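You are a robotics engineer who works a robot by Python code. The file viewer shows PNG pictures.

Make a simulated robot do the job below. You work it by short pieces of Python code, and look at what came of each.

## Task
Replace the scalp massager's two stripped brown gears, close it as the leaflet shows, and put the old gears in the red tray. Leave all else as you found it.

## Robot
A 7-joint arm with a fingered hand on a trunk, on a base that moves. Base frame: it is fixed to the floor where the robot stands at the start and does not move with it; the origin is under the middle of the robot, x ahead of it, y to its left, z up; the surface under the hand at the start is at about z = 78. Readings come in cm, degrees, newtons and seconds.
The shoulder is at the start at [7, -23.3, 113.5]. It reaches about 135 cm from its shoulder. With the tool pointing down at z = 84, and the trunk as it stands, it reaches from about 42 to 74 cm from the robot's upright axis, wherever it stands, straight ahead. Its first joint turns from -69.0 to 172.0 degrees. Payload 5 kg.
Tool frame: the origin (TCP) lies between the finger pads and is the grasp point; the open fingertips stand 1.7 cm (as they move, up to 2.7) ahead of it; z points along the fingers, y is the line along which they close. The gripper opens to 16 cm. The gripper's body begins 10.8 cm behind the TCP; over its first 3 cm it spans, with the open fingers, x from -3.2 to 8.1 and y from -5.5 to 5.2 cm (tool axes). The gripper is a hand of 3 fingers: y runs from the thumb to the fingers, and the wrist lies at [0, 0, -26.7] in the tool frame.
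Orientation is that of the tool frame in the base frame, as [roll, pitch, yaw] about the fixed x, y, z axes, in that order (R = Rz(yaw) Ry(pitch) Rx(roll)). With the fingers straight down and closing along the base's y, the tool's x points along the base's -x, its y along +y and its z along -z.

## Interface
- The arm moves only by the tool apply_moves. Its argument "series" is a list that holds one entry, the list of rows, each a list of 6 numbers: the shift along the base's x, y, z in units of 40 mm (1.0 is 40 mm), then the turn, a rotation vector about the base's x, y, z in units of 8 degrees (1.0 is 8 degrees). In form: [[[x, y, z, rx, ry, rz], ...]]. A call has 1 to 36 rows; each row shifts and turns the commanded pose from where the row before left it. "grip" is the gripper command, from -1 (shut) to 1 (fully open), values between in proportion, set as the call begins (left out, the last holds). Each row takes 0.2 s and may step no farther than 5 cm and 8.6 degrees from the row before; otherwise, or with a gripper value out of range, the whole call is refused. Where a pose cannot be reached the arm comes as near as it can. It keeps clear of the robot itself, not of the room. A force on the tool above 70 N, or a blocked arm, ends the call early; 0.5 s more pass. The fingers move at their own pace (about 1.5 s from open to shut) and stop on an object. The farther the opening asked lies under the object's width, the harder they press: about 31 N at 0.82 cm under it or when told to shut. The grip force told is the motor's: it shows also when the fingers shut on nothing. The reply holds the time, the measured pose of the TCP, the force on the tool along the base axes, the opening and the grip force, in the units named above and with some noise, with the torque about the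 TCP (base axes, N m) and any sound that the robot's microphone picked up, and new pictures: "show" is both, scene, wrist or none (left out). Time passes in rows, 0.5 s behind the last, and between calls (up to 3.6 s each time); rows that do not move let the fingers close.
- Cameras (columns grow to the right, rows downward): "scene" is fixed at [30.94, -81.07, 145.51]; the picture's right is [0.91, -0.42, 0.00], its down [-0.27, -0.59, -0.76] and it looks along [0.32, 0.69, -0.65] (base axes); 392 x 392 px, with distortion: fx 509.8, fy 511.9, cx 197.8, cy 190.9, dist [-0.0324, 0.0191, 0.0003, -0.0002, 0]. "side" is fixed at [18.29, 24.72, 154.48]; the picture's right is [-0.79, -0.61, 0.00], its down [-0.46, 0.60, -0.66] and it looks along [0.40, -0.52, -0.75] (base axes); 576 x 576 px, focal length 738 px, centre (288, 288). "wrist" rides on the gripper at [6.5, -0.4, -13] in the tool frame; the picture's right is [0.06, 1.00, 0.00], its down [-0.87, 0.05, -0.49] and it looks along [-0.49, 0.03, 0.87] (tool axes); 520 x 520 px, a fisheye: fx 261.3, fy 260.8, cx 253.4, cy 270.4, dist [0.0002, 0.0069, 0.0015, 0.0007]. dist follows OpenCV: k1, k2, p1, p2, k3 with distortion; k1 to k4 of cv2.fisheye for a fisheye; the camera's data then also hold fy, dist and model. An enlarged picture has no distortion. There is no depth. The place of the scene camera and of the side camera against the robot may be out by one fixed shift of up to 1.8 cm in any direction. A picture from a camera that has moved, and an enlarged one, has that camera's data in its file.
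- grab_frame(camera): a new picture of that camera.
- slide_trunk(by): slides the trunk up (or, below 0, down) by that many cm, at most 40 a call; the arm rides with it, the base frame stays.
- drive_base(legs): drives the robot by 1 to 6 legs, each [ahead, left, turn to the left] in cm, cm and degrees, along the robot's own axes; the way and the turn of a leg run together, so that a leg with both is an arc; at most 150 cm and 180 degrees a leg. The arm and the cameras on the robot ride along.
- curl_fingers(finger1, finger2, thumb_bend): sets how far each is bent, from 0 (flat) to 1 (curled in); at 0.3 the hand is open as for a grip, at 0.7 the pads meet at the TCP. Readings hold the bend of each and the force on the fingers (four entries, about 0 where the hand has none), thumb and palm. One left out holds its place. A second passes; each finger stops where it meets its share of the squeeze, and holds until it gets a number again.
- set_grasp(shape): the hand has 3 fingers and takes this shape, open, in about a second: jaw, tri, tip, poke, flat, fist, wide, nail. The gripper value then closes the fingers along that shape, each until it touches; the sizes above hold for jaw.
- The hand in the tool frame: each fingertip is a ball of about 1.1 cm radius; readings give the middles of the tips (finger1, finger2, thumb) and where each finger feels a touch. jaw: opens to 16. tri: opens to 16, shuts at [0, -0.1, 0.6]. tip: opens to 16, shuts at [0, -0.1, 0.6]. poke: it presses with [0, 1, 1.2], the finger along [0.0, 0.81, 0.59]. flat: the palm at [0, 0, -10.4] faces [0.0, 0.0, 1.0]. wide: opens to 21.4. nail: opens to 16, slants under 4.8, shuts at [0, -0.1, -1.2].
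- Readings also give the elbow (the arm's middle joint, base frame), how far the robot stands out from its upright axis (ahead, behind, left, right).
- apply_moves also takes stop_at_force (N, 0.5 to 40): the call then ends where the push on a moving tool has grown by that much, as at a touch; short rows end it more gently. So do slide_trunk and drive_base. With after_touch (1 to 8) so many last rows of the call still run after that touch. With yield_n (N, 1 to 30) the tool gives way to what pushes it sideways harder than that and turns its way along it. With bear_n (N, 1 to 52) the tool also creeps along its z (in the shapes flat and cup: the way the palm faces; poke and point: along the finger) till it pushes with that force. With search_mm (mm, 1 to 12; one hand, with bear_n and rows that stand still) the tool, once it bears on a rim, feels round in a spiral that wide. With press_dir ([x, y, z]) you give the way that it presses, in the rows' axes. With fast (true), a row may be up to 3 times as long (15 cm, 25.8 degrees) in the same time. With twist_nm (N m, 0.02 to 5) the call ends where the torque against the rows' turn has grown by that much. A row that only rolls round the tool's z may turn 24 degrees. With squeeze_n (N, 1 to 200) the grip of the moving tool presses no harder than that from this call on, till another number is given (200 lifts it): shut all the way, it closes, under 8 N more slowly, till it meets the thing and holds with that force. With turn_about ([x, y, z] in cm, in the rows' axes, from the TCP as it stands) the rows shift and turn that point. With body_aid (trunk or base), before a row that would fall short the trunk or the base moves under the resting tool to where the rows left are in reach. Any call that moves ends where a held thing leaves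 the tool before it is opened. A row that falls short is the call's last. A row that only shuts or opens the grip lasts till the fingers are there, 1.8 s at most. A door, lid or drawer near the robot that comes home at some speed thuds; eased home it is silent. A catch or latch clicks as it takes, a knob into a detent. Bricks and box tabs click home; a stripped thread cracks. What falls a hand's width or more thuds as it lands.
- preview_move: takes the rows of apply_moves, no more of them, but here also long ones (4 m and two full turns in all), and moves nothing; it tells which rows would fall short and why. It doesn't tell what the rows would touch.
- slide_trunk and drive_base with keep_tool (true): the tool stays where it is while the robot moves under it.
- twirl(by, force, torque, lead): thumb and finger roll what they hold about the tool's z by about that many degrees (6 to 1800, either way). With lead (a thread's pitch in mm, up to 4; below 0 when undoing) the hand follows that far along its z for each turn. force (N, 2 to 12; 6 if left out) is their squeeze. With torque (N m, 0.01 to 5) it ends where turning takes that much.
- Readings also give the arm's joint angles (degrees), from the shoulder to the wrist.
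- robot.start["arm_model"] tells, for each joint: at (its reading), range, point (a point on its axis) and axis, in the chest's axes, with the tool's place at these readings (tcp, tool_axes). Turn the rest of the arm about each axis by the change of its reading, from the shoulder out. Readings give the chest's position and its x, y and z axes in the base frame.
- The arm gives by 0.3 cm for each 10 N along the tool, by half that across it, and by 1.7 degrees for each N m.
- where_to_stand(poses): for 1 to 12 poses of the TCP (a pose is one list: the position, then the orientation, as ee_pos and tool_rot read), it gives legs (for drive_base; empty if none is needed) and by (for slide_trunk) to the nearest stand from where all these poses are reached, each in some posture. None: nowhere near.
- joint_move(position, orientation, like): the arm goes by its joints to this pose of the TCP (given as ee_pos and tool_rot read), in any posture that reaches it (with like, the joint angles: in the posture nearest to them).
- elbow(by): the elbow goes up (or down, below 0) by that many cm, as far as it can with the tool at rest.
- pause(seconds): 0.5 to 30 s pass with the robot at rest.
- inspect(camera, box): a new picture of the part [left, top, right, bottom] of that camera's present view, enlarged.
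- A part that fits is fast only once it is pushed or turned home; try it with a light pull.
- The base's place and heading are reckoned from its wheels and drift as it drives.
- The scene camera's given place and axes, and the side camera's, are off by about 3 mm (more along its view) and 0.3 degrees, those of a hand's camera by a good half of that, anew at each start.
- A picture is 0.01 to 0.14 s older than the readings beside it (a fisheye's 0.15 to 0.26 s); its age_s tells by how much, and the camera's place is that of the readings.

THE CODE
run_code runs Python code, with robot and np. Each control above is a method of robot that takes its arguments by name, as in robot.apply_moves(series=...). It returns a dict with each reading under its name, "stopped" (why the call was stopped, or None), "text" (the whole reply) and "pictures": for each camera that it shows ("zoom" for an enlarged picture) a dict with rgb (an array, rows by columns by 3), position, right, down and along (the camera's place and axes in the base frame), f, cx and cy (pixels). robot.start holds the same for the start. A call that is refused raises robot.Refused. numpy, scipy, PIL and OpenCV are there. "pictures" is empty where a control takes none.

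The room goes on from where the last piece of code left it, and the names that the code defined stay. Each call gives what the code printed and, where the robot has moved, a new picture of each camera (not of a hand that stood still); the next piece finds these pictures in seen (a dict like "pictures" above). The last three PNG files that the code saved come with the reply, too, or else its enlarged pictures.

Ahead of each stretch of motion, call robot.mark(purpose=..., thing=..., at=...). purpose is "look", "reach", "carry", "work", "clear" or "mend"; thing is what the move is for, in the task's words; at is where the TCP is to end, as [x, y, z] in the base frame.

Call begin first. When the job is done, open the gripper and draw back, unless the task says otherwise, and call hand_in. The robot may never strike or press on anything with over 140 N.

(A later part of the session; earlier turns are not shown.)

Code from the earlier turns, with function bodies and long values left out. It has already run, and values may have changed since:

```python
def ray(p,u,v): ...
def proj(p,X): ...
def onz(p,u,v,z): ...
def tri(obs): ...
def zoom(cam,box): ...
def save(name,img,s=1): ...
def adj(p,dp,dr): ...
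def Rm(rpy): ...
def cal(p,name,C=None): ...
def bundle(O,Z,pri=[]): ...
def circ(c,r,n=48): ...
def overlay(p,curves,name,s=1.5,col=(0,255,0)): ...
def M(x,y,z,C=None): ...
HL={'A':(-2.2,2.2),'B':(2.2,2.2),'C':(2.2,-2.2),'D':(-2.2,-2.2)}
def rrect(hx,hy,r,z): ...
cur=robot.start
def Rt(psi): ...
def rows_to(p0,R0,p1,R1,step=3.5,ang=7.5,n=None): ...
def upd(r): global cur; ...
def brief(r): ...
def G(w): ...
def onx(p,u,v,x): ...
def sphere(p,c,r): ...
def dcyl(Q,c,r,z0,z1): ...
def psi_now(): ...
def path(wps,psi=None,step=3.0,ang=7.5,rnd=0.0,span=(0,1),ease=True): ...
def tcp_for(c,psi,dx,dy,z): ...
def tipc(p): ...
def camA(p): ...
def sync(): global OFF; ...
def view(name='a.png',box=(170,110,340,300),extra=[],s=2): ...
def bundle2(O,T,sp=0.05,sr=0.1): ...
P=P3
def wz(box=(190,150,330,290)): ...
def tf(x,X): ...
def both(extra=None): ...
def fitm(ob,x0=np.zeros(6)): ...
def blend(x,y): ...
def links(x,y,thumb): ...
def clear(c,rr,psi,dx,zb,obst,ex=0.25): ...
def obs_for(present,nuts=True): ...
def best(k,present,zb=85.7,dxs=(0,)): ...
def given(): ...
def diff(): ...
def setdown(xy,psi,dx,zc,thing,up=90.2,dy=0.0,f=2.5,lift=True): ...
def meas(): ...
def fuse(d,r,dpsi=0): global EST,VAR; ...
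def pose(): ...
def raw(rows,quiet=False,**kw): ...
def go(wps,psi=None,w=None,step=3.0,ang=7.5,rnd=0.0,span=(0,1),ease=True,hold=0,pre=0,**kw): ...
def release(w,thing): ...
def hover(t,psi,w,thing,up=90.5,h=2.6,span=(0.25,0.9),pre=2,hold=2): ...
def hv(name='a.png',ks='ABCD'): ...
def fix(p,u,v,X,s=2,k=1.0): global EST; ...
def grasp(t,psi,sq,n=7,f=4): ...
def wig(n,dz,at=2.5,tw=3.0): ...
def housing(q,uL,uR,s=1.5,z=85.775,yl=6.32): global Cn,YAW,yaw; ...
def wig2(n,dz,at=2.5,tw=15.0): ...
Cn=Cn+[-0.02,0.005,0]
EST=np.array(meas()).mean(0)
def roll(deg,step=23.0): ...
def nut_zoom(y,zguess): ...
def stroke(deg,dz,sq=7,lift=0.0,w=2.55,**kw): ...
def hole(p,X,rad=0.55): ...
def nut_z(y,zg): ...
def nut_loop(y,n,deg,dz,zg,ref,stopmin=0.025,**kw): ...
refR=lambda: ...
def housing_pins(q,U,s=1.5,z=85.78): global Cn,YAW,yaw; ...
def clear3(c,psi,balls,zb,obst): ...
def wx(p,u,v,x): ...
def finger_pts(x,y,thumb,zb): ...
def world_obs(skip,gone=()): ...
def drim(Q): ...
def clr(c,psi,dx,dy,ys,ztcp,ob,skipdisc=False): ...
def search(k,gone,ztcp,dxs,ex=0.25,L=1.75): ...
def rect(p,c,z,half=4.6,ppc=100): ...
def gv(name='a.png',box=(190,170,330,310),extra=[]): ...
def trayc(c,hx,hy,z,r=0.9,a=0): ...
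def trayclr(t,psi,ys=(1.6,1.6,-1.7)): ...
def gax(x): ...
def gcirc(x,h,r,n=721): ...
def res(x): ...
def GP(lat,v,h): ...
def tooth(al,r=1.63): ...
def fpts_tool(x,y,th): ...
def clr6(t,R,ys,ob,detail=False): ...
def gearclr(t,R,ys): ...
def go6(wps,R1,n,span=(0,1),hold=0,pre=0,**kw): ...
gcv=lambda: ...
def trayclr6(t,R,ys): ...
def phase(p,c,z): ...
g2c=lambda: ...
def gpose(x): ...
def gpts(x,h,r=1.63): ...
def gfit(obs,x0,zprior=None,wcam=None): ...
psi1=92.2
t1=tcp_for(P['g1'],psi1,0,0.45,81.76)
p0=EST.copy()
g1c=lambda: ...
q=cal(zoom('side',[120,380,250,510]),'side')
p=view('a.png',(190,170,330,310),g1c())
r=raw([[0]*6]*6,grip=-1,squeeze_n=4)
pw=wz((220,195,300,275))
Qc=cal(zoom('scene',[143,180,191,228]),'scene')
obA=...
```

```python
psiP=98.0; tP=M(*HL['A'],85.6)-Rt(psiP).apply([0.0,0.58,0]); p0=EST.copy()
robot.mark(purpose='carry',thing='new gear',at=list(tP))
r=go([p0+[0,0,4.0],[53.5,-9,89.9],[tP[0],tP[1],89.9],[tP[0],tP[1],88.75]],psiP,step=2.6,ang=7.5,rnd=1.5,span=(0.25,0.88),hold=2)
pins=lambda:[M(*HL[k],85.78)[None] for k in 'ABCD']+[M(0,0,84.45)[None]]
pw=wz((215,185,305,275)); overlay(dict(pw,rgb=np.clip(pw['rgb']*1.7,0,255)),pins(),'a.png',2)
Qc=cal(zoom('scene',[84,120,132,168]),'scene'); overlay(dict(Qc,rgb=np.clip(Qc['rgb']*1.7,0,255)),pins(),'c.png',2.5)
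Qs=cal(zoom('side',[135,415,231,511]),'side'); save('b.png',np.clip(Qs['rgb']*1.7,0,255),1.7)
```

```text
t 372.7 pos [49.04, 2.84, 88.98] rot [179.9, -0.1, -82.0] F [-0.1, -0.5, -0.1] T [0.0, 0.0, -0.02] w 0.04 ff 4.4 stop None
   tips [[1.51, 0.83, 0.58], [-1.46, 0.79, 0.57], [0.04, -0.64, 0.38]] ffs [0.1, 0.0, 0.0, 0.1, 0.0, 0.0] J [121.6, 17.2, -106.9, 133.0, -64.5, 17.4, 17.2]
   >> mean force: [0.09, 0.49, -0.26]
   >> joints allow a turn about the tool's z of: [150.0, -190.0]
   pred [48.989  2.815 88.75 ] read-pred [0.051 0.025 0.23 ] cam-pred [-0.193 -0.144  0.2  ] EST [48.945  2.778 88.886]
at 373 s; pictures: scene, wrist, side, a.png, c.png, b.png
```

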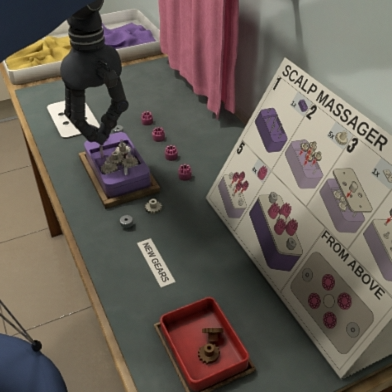

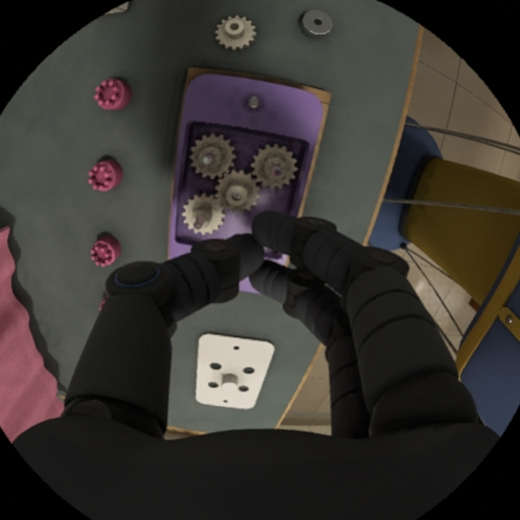

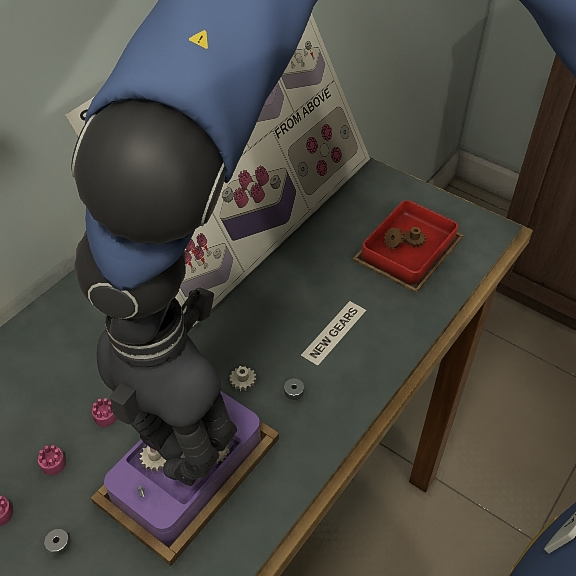

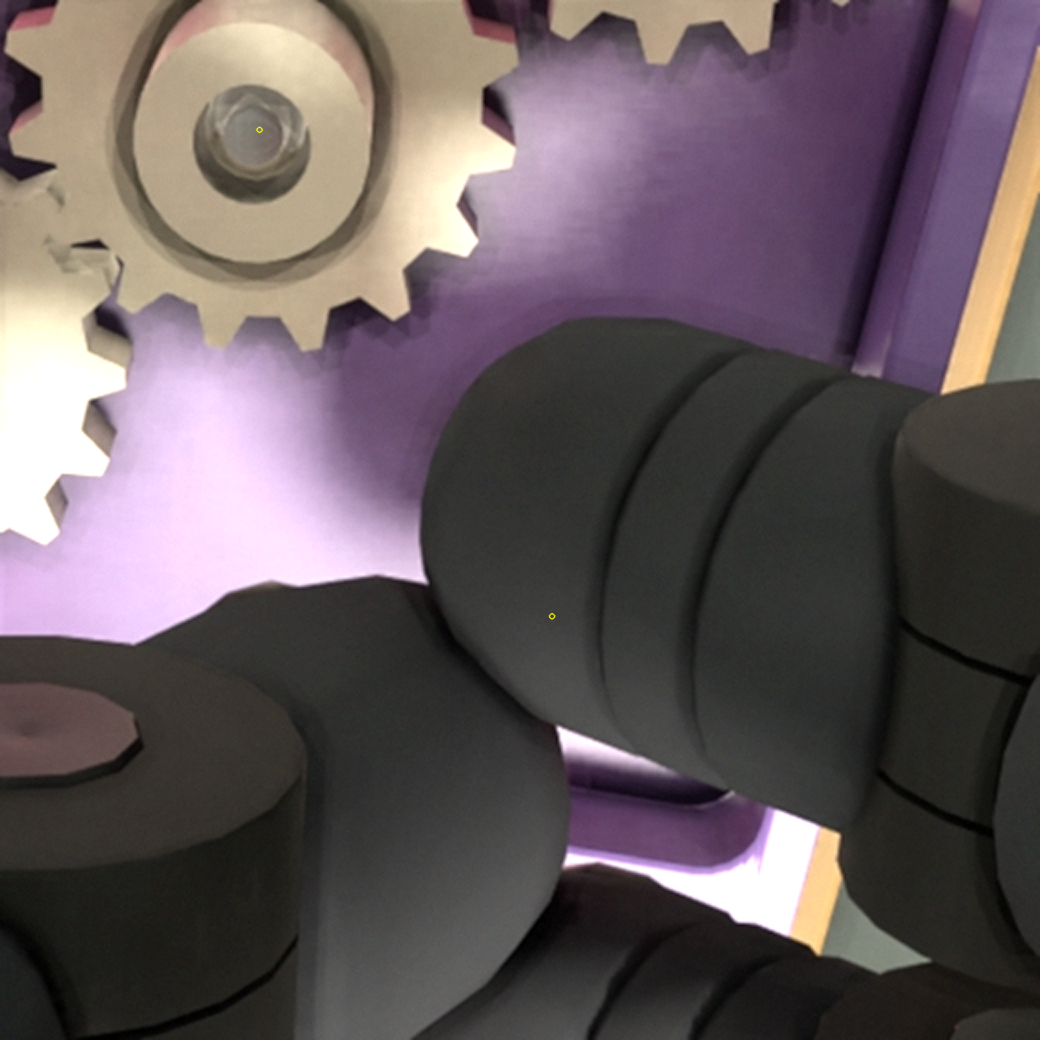

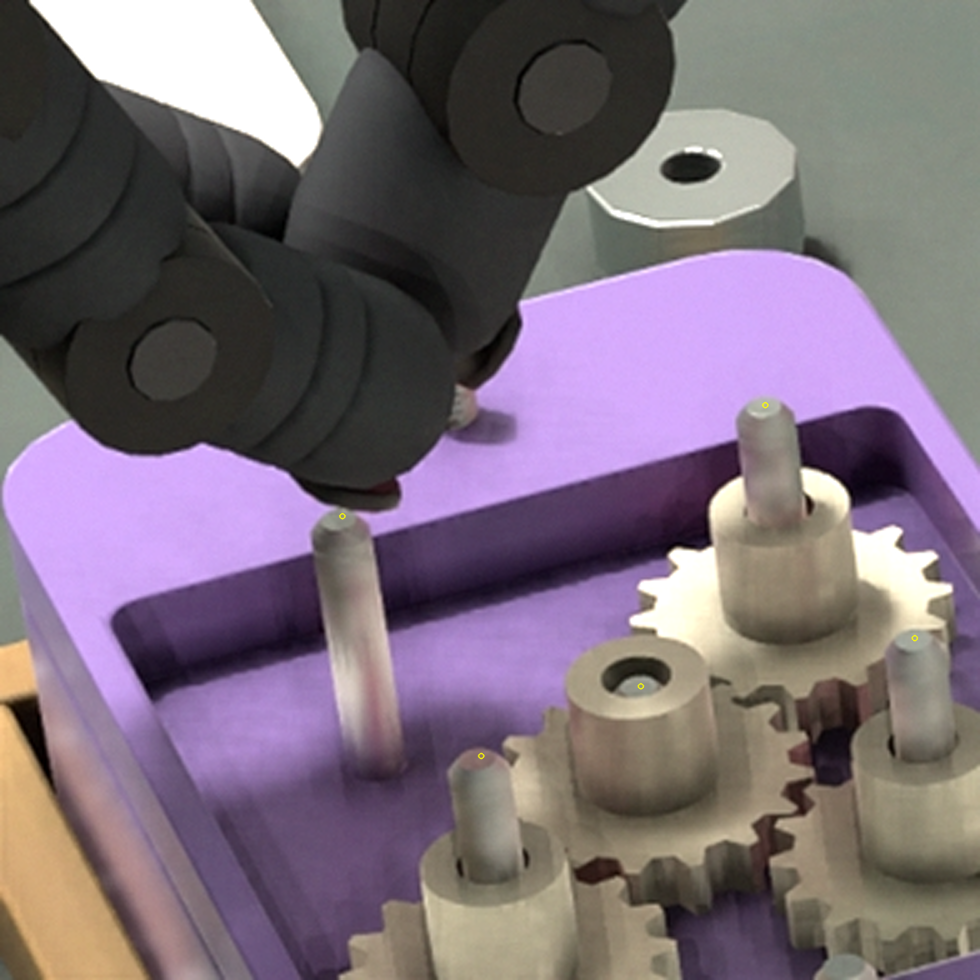

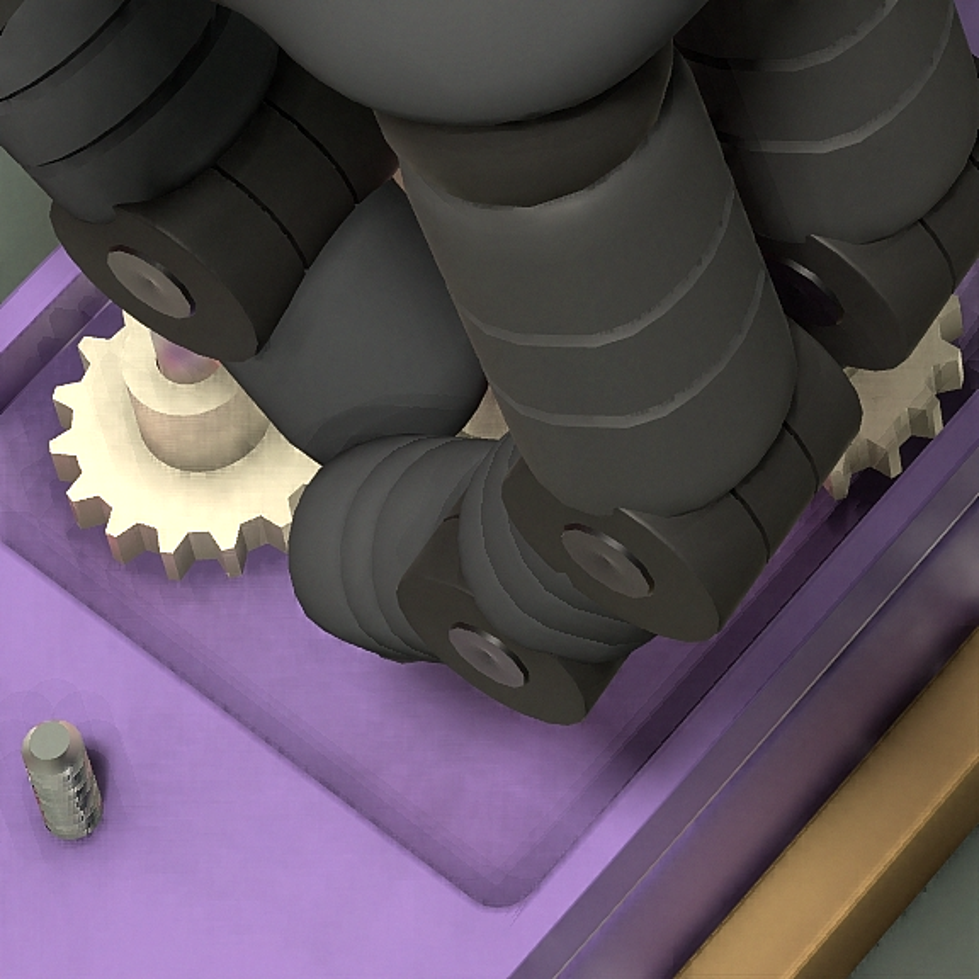

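```python
print(cur['text'])
q1=cal(zoom('side',[195,330,291,426]),'side'); save('b.png',q1['rgb'],1.7)
Qc=cal(zoom('scene',[130,180,178,228]),'scene'); save('c.png',Qc['rgb'],2.5)
```

```text
t: 372.7
ee_pos: [49.04, 2.84, 88.98]
tool_rot: [179.9, -0.1, -82.0]
ft_force: [-0.1, -0.5, -0.1]
mean force: [0.09, 0.49, -0.26]
ft_torque: [0.0, 0.0, -0.02]
gripper_width: 0.04
finger_force: 4.4
shape: tip
bend: [0.71, 0.71, 0.7]
finger forces: [0.1, 0.0, 0.0, 0.1, 0.0, 0.0]
fingertips: [[1.51, 0.83, 0.58], [-1.46, 0.79, 0.57], [0.04, -0.64, 0.38]]
joint angles: [121.6, 17.2, -106.9, 133.0, -64.5, 17.4, 17.2]
elbow: [54.34, -36.85, 141.29]
joints allow a turn about the tool's z of: [150.0, -190.0]
trunk travel left (down, up): [-52.6, 41.4]
robot x, y, heading: [-0.05, 0.41, -0.3]
stands out: [64.0, 28.0, 28.0, 46.1]
chest position: [0.47, -0.28, 113.59]
chest axes: [[1.0, 0.0001, -0.0038], [-0.0001, 1.0, 0.0023], [0.0038, -0.0023, 1.0]]
at 373 s; pictures: b.png, c.png
```

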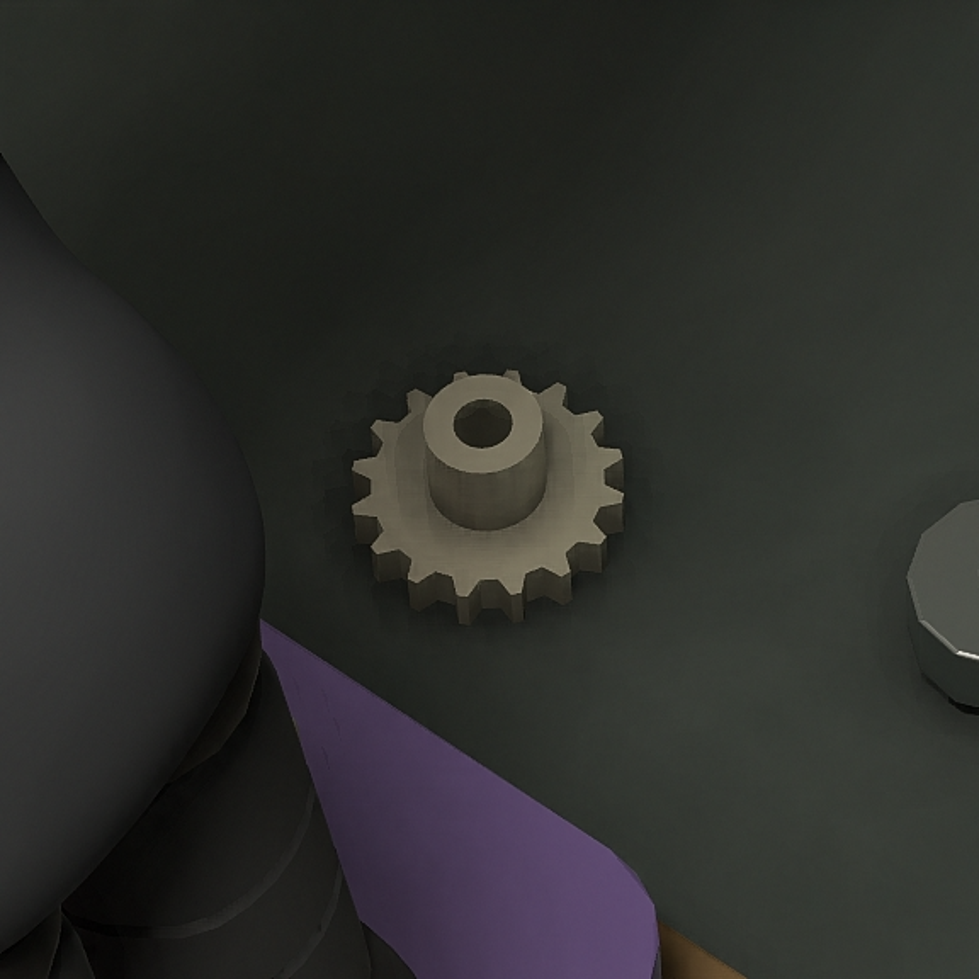

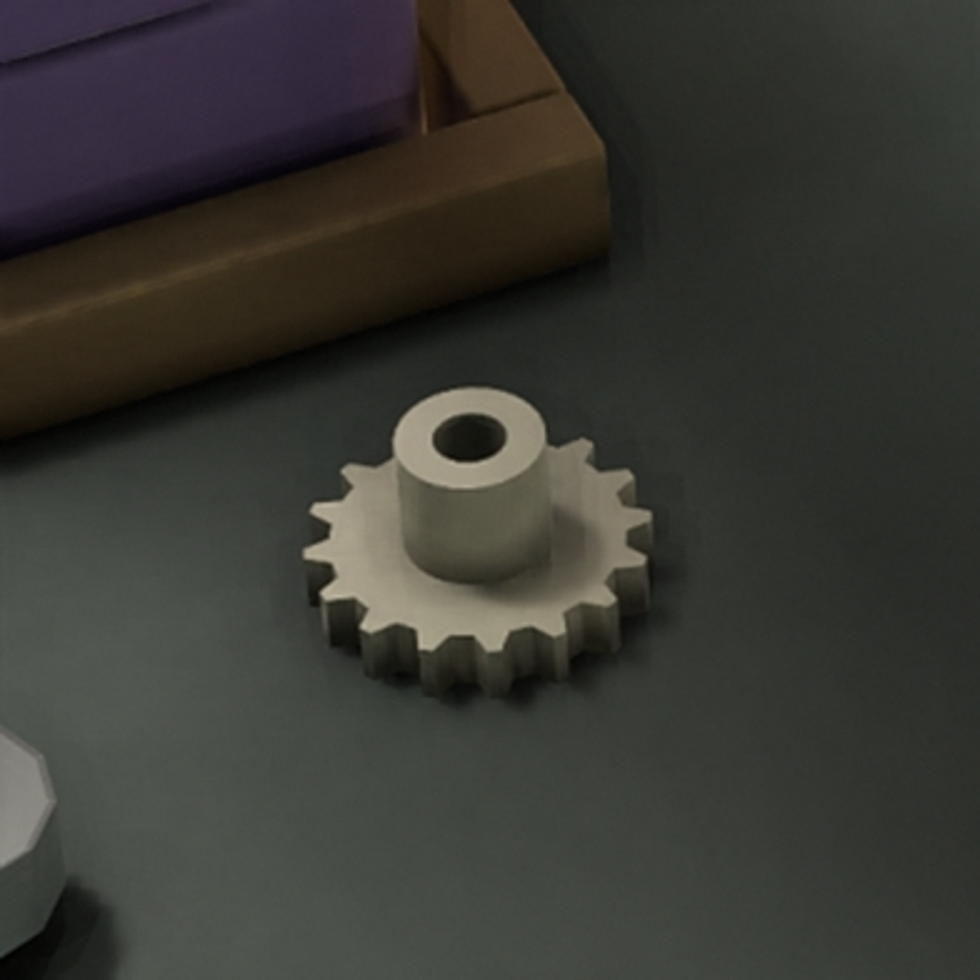

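```python
X,err=tri([(q1,482.5/1.7,423.5/1.7),(Qc,469.5/2.5,437.5/2.5)]); print(X,err); P['g1']=X
ph=phase(q1,X,79.77)[2]; print(ph)
psi1=98-((14.7-ph[2]+11.25)%22.5-11.25); print(psi1)
t1=tcp_for(P['g1'],psi1,0,0.42,81.6); p0=EST.copy()
R=Rt(psi1)
for x,y,th in ((1.5,1.55,0),(-1.5,1.55,0),(0,-1.75,1)):
    F=fpts_tool(x,y,th); W=t1+R.apply(F[:,:3]); print('max y',(W[:,1]+F[:,3])[W[:,2]-F[:,3]<83.8].max(),'dist nut',(np.hypot(W[:,0]-47.5,W[:,1]+14.6)-F[:,3])[W[:,2]-F[:,3]<81].min())
overlay(Qc,[np.array([[48,y,z],[57,y,z]]) for y,z in ((-9,79.2),(-9,80.4),(-7.5,83.8))],'c.png',2)
```

```text
[ 53.562 -12.355  80.978] [0.01, 0.01]
(16, 16.2, 6.7)
90.0
max y -12.685444525738523 dist nut 2.6314934927199074
max y -9.685444525738523 dist nut 4.126530844088785
max y -11.025444525738525 dist nut 7.411706627116967
at 373 s; pictures: c.png
```

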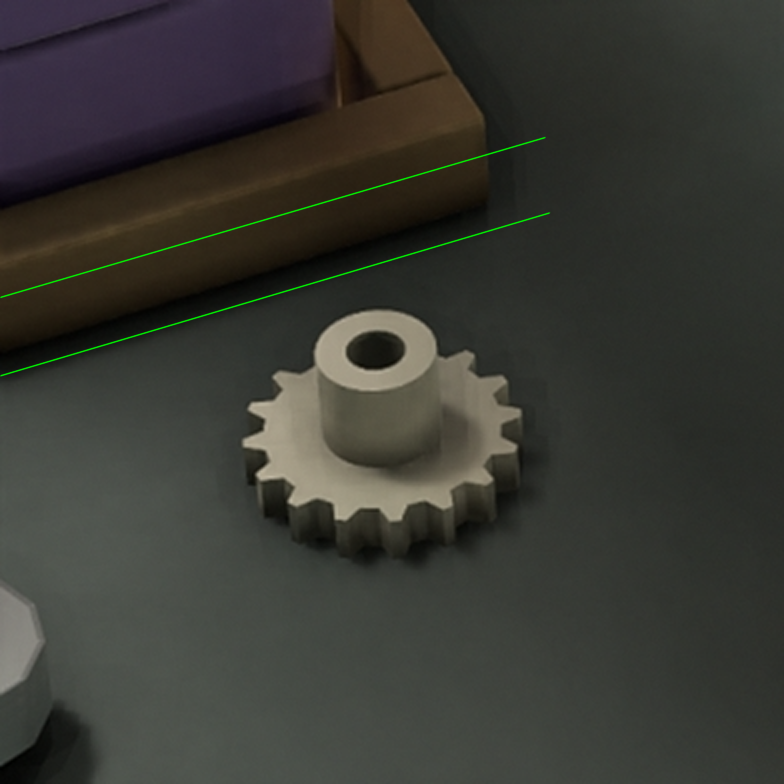

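```python
robot.mark(purpose='mend',thing='new gear',at=list(t1))
r=go([[t1[0],t1[1],88.9],t1+[0,0,1.9]],psi1,w=1.05,step=2.8,ang=7.5,rnd=2.0,span=(0.1,0.8),hold=2,squeeze_n=200)
p=view('a.png',(190,170,330,310),g1c())
```

```text
t 375.0 pos [54.17, -12.27, 83.55] rot [179.8, 0.0, -89.8] F [1.4, -0.1, 0.2] T [0.0, -0.01, -0.01] w 1.01 ff 0.0 stop None
   tips [[1.49, 1.65, 0.66], [-1.52, 1.58, 0.66], [-0.04, -1.68, 0.48]] ffs [0.0, 0.0, 0.1, 0.0, 0.0, 0.0] J [118.9, 33.6, -116.5, 134.4, -66.9, 10.5, 7.2]
   >> mean force: [-0.19, 0.36, -0.03]
   >> joints allow a turn about the tool's z of: [160.0, -180.0]
   pred [ 53.982 -12.355  83.5  ] read-pred [0.188 0.085 0.05 ] cam-pred [-0.05  -0.026 -0.038] EST [ 54.026 -12.337  83.504]
at 375 s; pictures: scene, wrist, side, a.png
```

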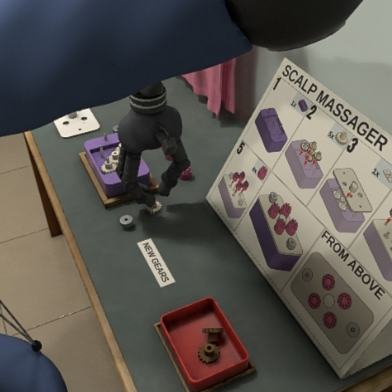

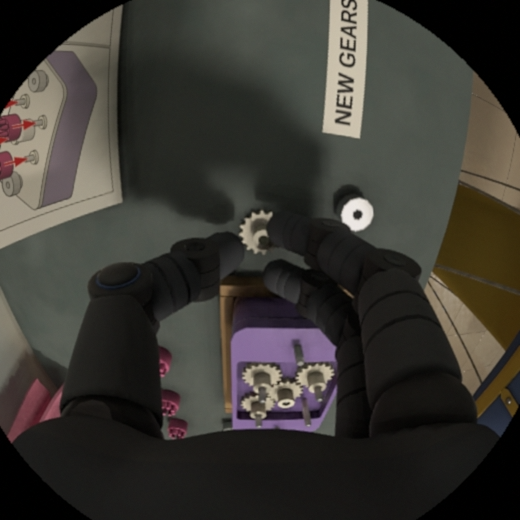

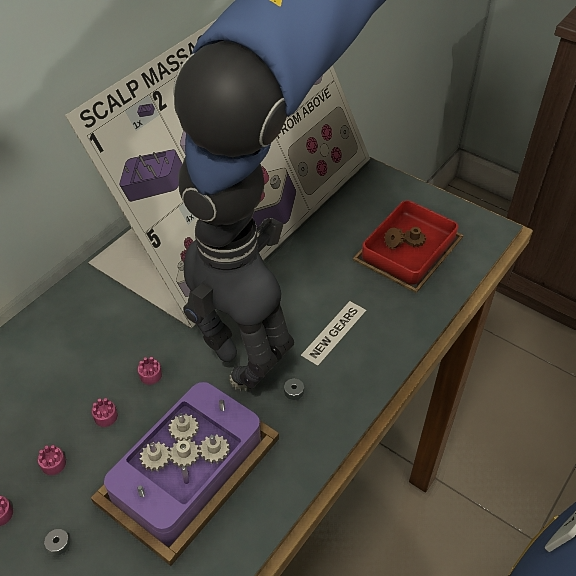

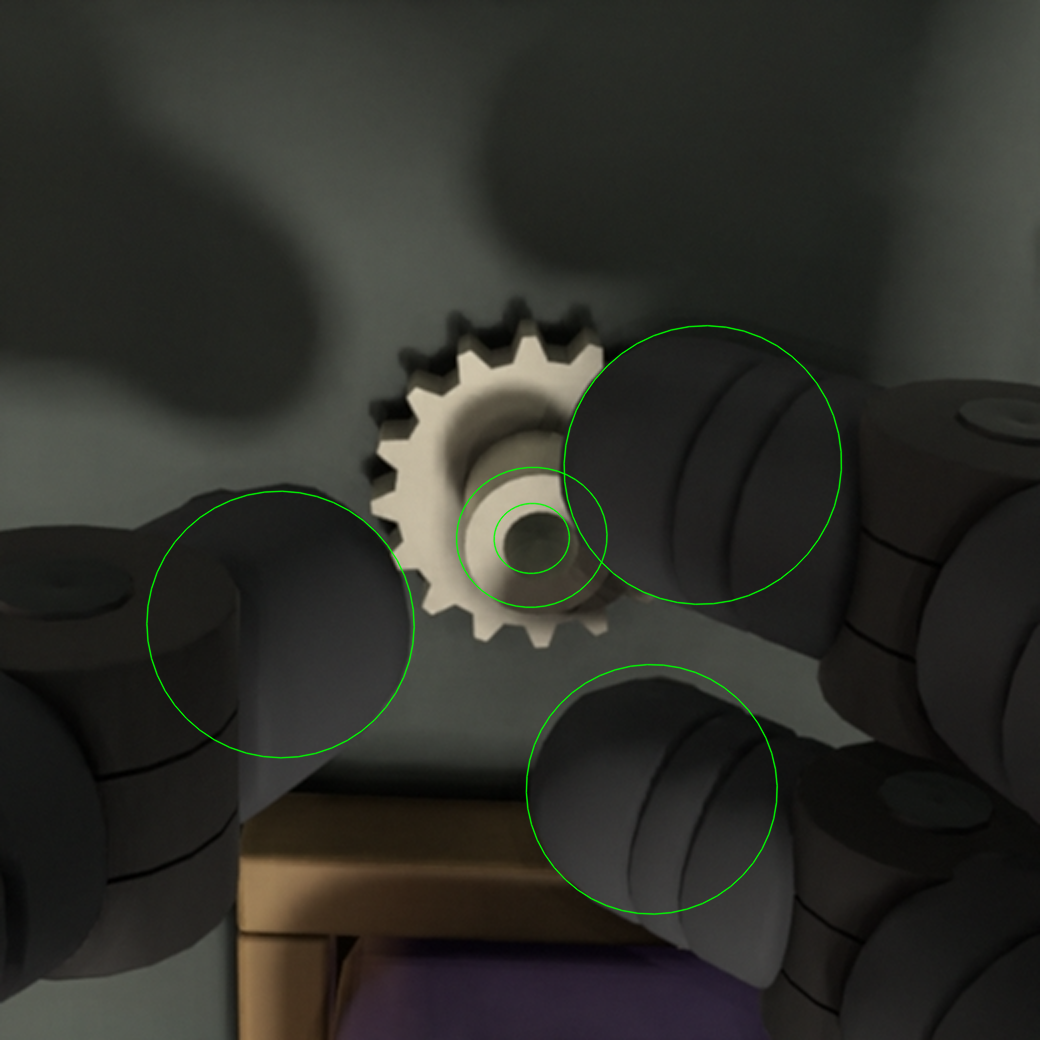

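```python
fix(p,540,546,np.r_[P['g1'][:2],80.98])
t1=tcp_for(P['g1'],psi1,0,0.50,81.55)
r=go([t1+[0,0,1.3],t1+[0,0,0.4]],psi1,step=0.45,ease=False,span=(0,0.3),stop_at_force=2,quiet=True)
if not r['stopped']: r=go([t1],psi1,step=0.12,ease=False,stop_at_force=1.3,hold=2)
p=view('a.png',(190,170,330,310),g1c())
Qc=cal(zoom('scene',[130,176,178,224]),'scene'); overlay(dict(Qc,rgb=np.clip(Qc['rgb']*1.7,0,255)),tipc(dict(Qc,ee=p['ee'],R=p['R'],tips=p['tips']))+g1c(),'b.png',2.2)
```

```text
fix [ 0.083 -0.067  0.   ]
t 377.4 pos [54.05, -12.21, 81.68] rot [-179.9, 0.2, -90.0] F [0.3, 0.3, 0.5] T [-0.01, 0.02, 0.02] w 1.04 ff 0.1 stop stopped in row 3: the force on the tool changed by as much as was asked; the commanded pose now lies on the row's line, as far along as the tool got
   tips [[1.49, 1.65, 0.66], [-1.52, 1.58, 0.66], [-0.04, -1.68, 0.48]] ffs [0.0, 0.4, 0.0, 0.1, 0.1, 0.0] J [117.5, 33.3, -117.5, 134.5, -66.1, 8.1, 7.5]
   >> touch: [-, [-0.86, 1.39, 1.92], -]
   >> joints allow a turn about the tool's z of: [160.0, -180.0]
   >> stopped in row 3: the force on the tool changed by as much as was asked; the commanded pose now lies on the row's line, as far along as the tool got
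   pred [ 54.062 -12.355  81.55 ] read-pred [-0.012  0.145  0.13 ] cam-pred [-0.189  0.031  0.212] EST [ 54.037 -12.334  81.72 ]
at 377 s; pictures: scene, wrist, side, a.png, b.png
```

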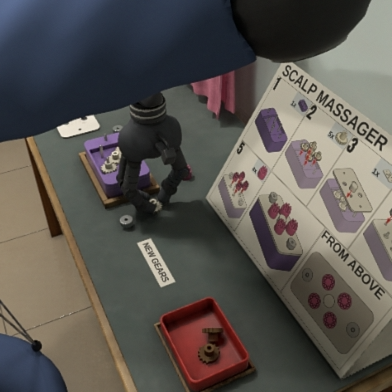

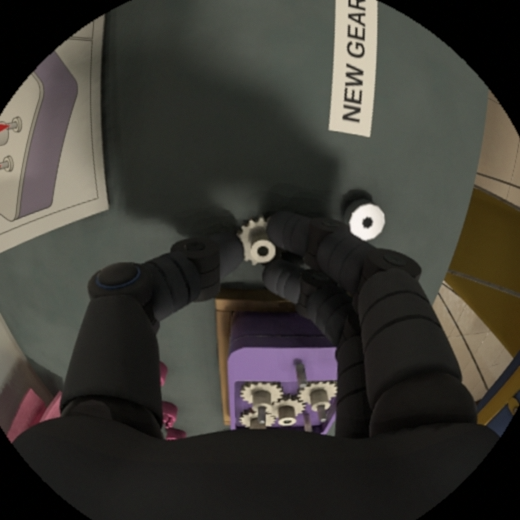

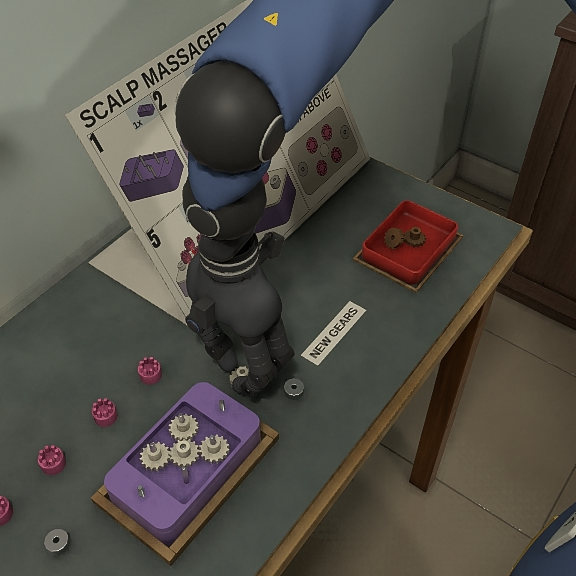

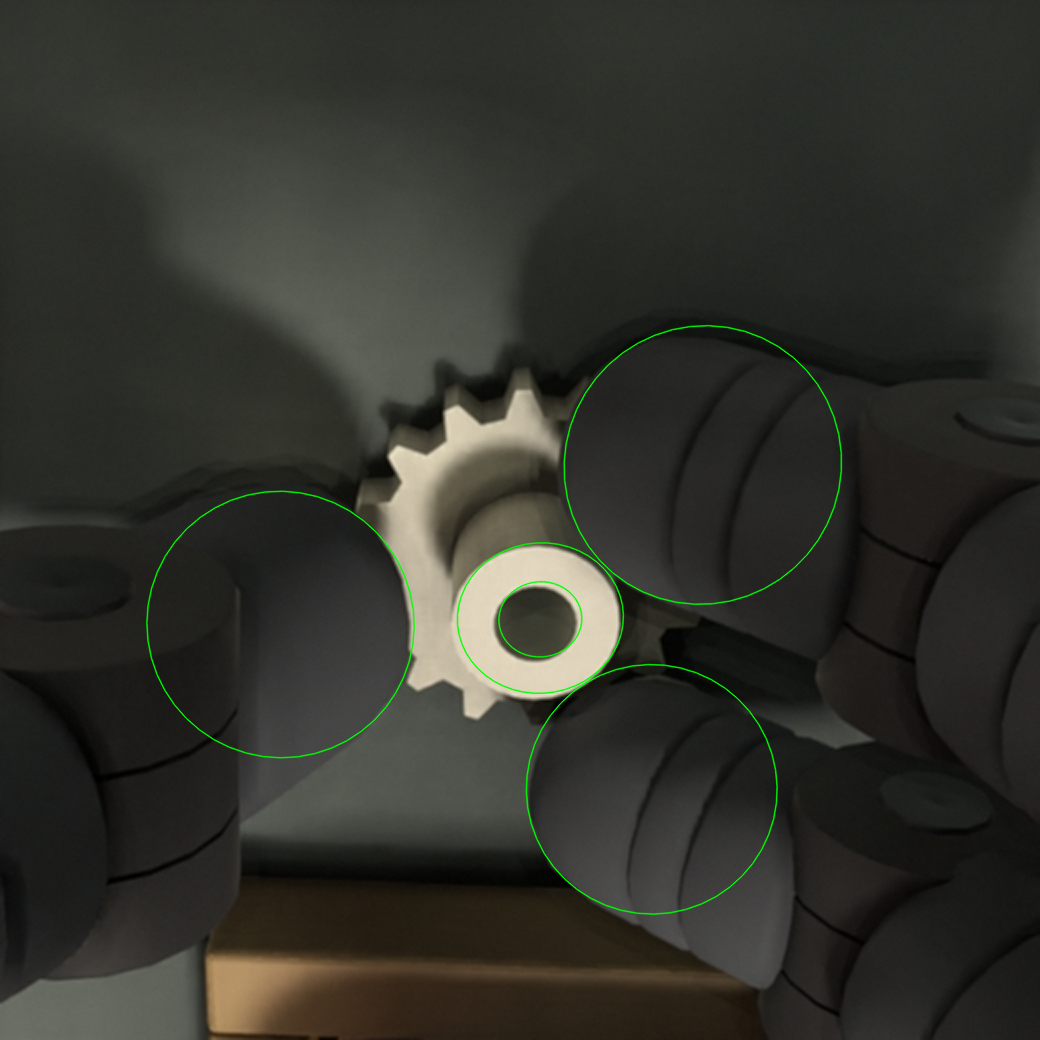

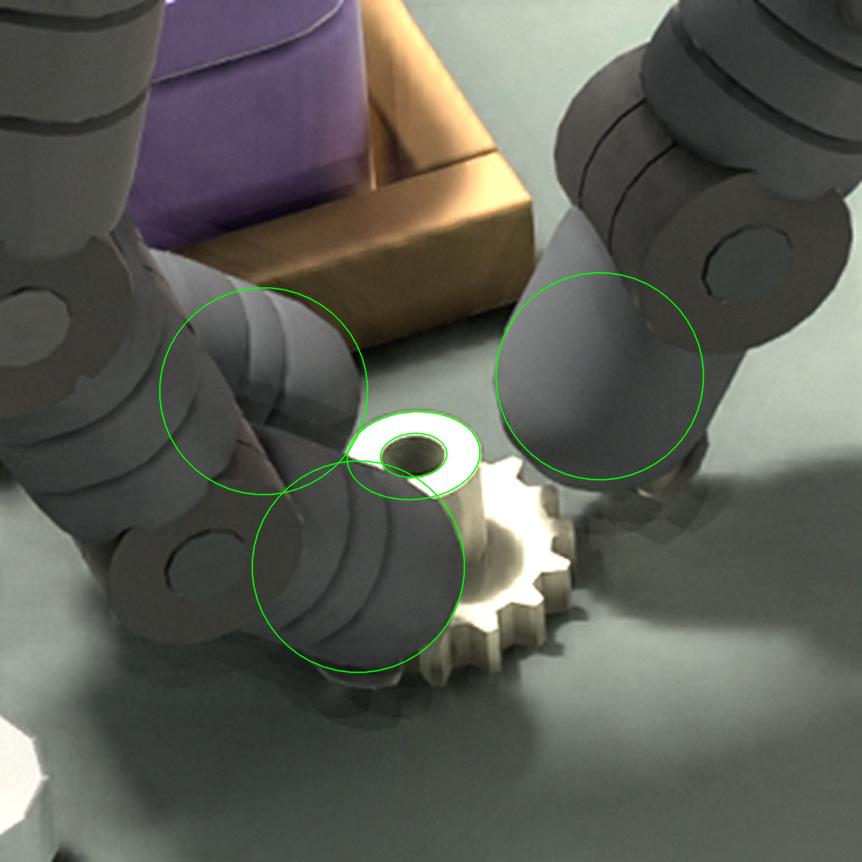

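```python
r=raw([[0]*6]*7,grip=-1,squeeze_n=2.2)
r=raw([[0,0,z/4,0,0,0] for z in (0.2,0.4,0.6)])
pw=wz((220,195,300,275)); save('a.png',np.clip(pw['rgb']*2.0,0,255),2)
Qc=cal(zoom('scene',[130,172,178,220]),'scene'); save('b.png',np.clip(Qc['rgb']*1.5,0,255),2.5)
```

```text
t 379.1 pos [54.04, -12.21, 81.67] rot [-179.9, 0.2, -90.0] F [0.1, -0.3, 0.0] T [0.0, 0.02, 0.0] w 0.03 ff 2.4 stop None
   tips [[1.59, 1.13, 0.61], [-1.41, 0.96, 0.56], [0.05, -1.27, 0.5]] ffs [2.1, 0.6, 0.0, 0.0, 2.1, 0.1] J [117.5, 33.3, -117.5, 134.5, -66.1, 8.1, 7.5]
   >> mean force: [-0.08, -0.02, 0.36]
   >> touch: [[0.74, 0.74, 0.79], [-0.59, 0.84, 0.67], [0.06, -0.11, 0.72]]
   >> joints allow a turn about the tool's z of: [160.0, -180.0]
   pred [ 54.037 -12.334  81.72 ] read-pred [ 0.003  0.124 -0.05 ] cam-pred [-0.174  0.009  0.032] EST [ 54.016 -12.317  81.715]
t 380.1 pos [54.06, -12.25, 82.89] rot [-179.9, 0.2, -90.0] F [-0.4, -0.9, 1.2] T [-0.01, -0.01, 0.0] w 0.03 ff 2.2 stop None
   tips [[1.59, 1.13, 0.61], [-1.41, 0.96, 0.56], [0.05, -1.27, 0.5]] ffs [1.9, 0.6, 0.0, 0.1, 2.1, 0.0] J [118.4, 33.6, -116.8, 134.6, -66.5, 9.4, 7.7]
   >> touch: [[0.67, 0.72, 0.75], [-0.6, 0.88, 0.68], [0.05, -0.1, 0.66]]
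   >> joints allow a turn about the tool's z of: [160.0, -180.0]
   pred [ 54.016 -12.317  82.915] read-pred [ 0.044  0.067 -0.025] cam-pred [-0.093  0.053 -0.073] EST [ 54.009 -12.301  82.896]
at 380 s; pictures: scene, wrist, side, a.png, b.png
```

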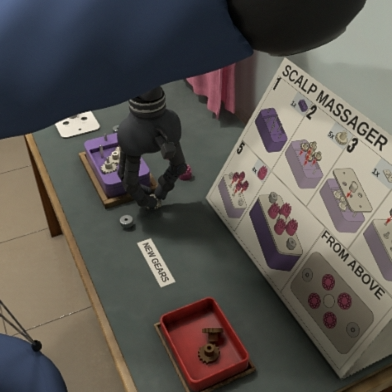

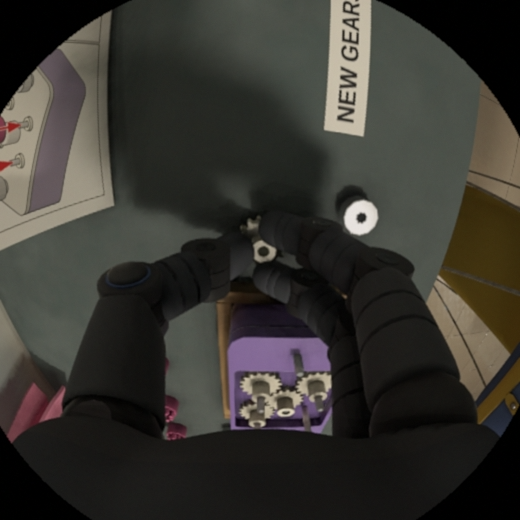

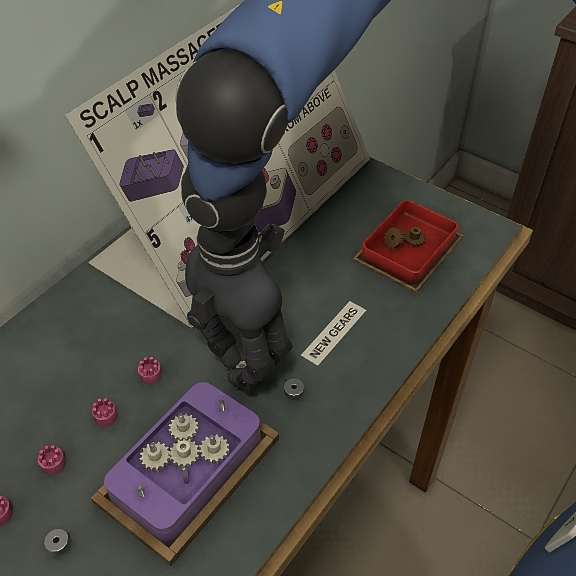

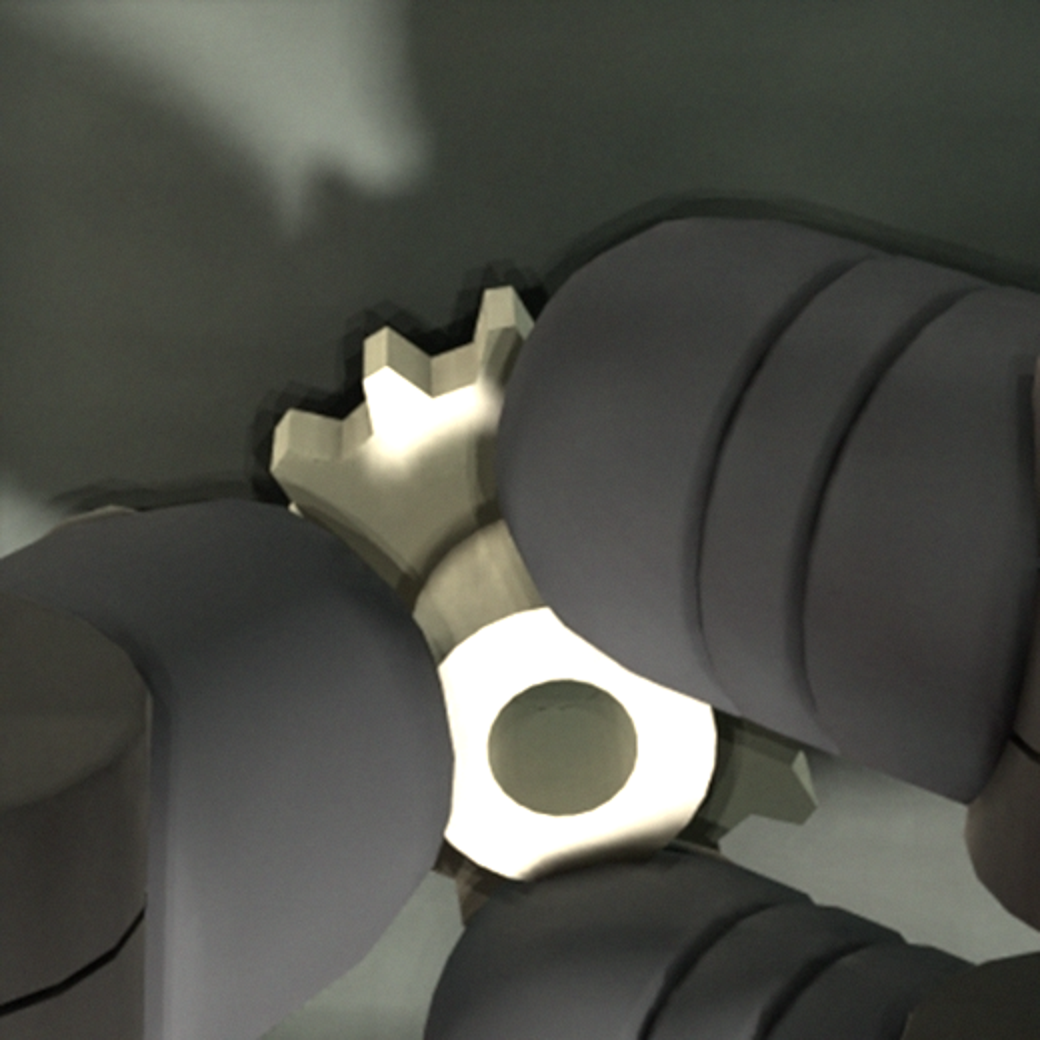

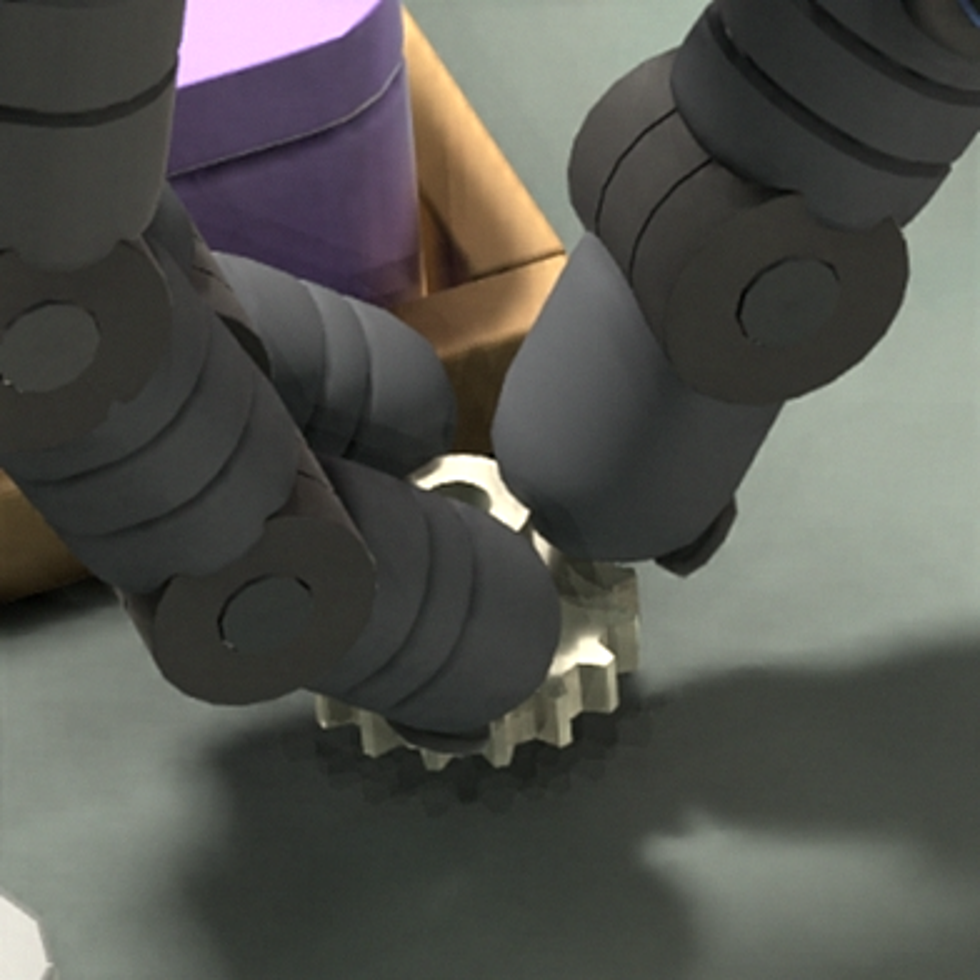

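```python
WT=[(508,327),(377,372),(277,462),(808,812)]; WB=[(499,289),(375,332),(282,420)]
xg,cb,ax=gfit([(pw,2,(562,747),WT,WB),(Qc,2.5,None,[],[(322,726),(372,755),(435,768),(499,765),(560,745),(608,712),(632,670)])],[53.6,-12.35,80.45],None,pw)
psiP=psi1+((14.7-np.degrees(xg[5])+11.25)%22.5-11.25); psiP=float(np.clip(psiP,91,104)); print(psiP)
tP=M(*HL['A'],85.6)-Rt(psiP).apply([cb[0],cb[1],0]); p0=EST.copy()
robot.mark(purpose='carry',thing='new gear',at=list(tP))
r=go([[p0[0],p0[1],89.4],[tP[0],tP[1],89.7],[tP[0],tP[1],88.55]],psiP,step=2.0,ang=7.5,rnd=2.2,span=(0.25,0.88),hold=2)
pw=wz((220,170,300,275)); overlay(dict(pw,rgb=np.clip(pw['rgb']*1.7,0,255)),pins(),'a.png',2)
Qc=cal(zoom('scene',[84,120,132,168]),'scene'); overlay(dict(Qc,rgb=np.clip(Qc['rgb']*1.7,0,255)),pins(),'c.png',2.5)
Qs=cal(zoom('side',[135,415,231,511]),'side'); save('b.png',np.clip(Qs['rgb']*1.7,0,255),1.7)
```

```text
bottom [ 53.448 -12.43   80.412] tilt vec [-0.718  0.21 ] phase 12.777879226709995 camoff [0.119 0.131] rms 2.6402063156589
tool: bottom [0.007 0.447 2.483] axis [-0.007  0.011 -1.   ]
91.92212077329
t 382.9 pos [48.93, 2.82, 88.51] rot [179.8, 0.0, -88.3] F [-0.6, -0.4, -0.4] T [-0.01, -0.01, -0.02] w 0.03 ff 2.0 stop None
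   tips [[1.59, 1.13, 0.61], [-1.41, 0.96, 0.56], [0.05, -1.27, 0.5]] ffs [1.9, 0.6, 0.0, 0.0, 2.1, 0.1] J [121.0, 17.1, -107.0, 133.2, -64.6, 16.7, 23.6]
   >> mean force: [-0.01, 0.09, -0.29]
   >> touch: [[0.61, 0.72, 0.59], [-0.55, 0.78, 0.69], [0.11, -0.08, 0.68]]
   >> joints allow a turn about the tool's z of: [150.0, -190.0]
   pred [48.862  2.756 88.55 ] read-pred [ 0.068  0.064 -0.04 ] cam-pred [-0.151  0.035 -0.068] EST [48.838  2.784 88.518]
at 383 s; pictures: scene, wrist, side, a.png, c.png, b.png
```

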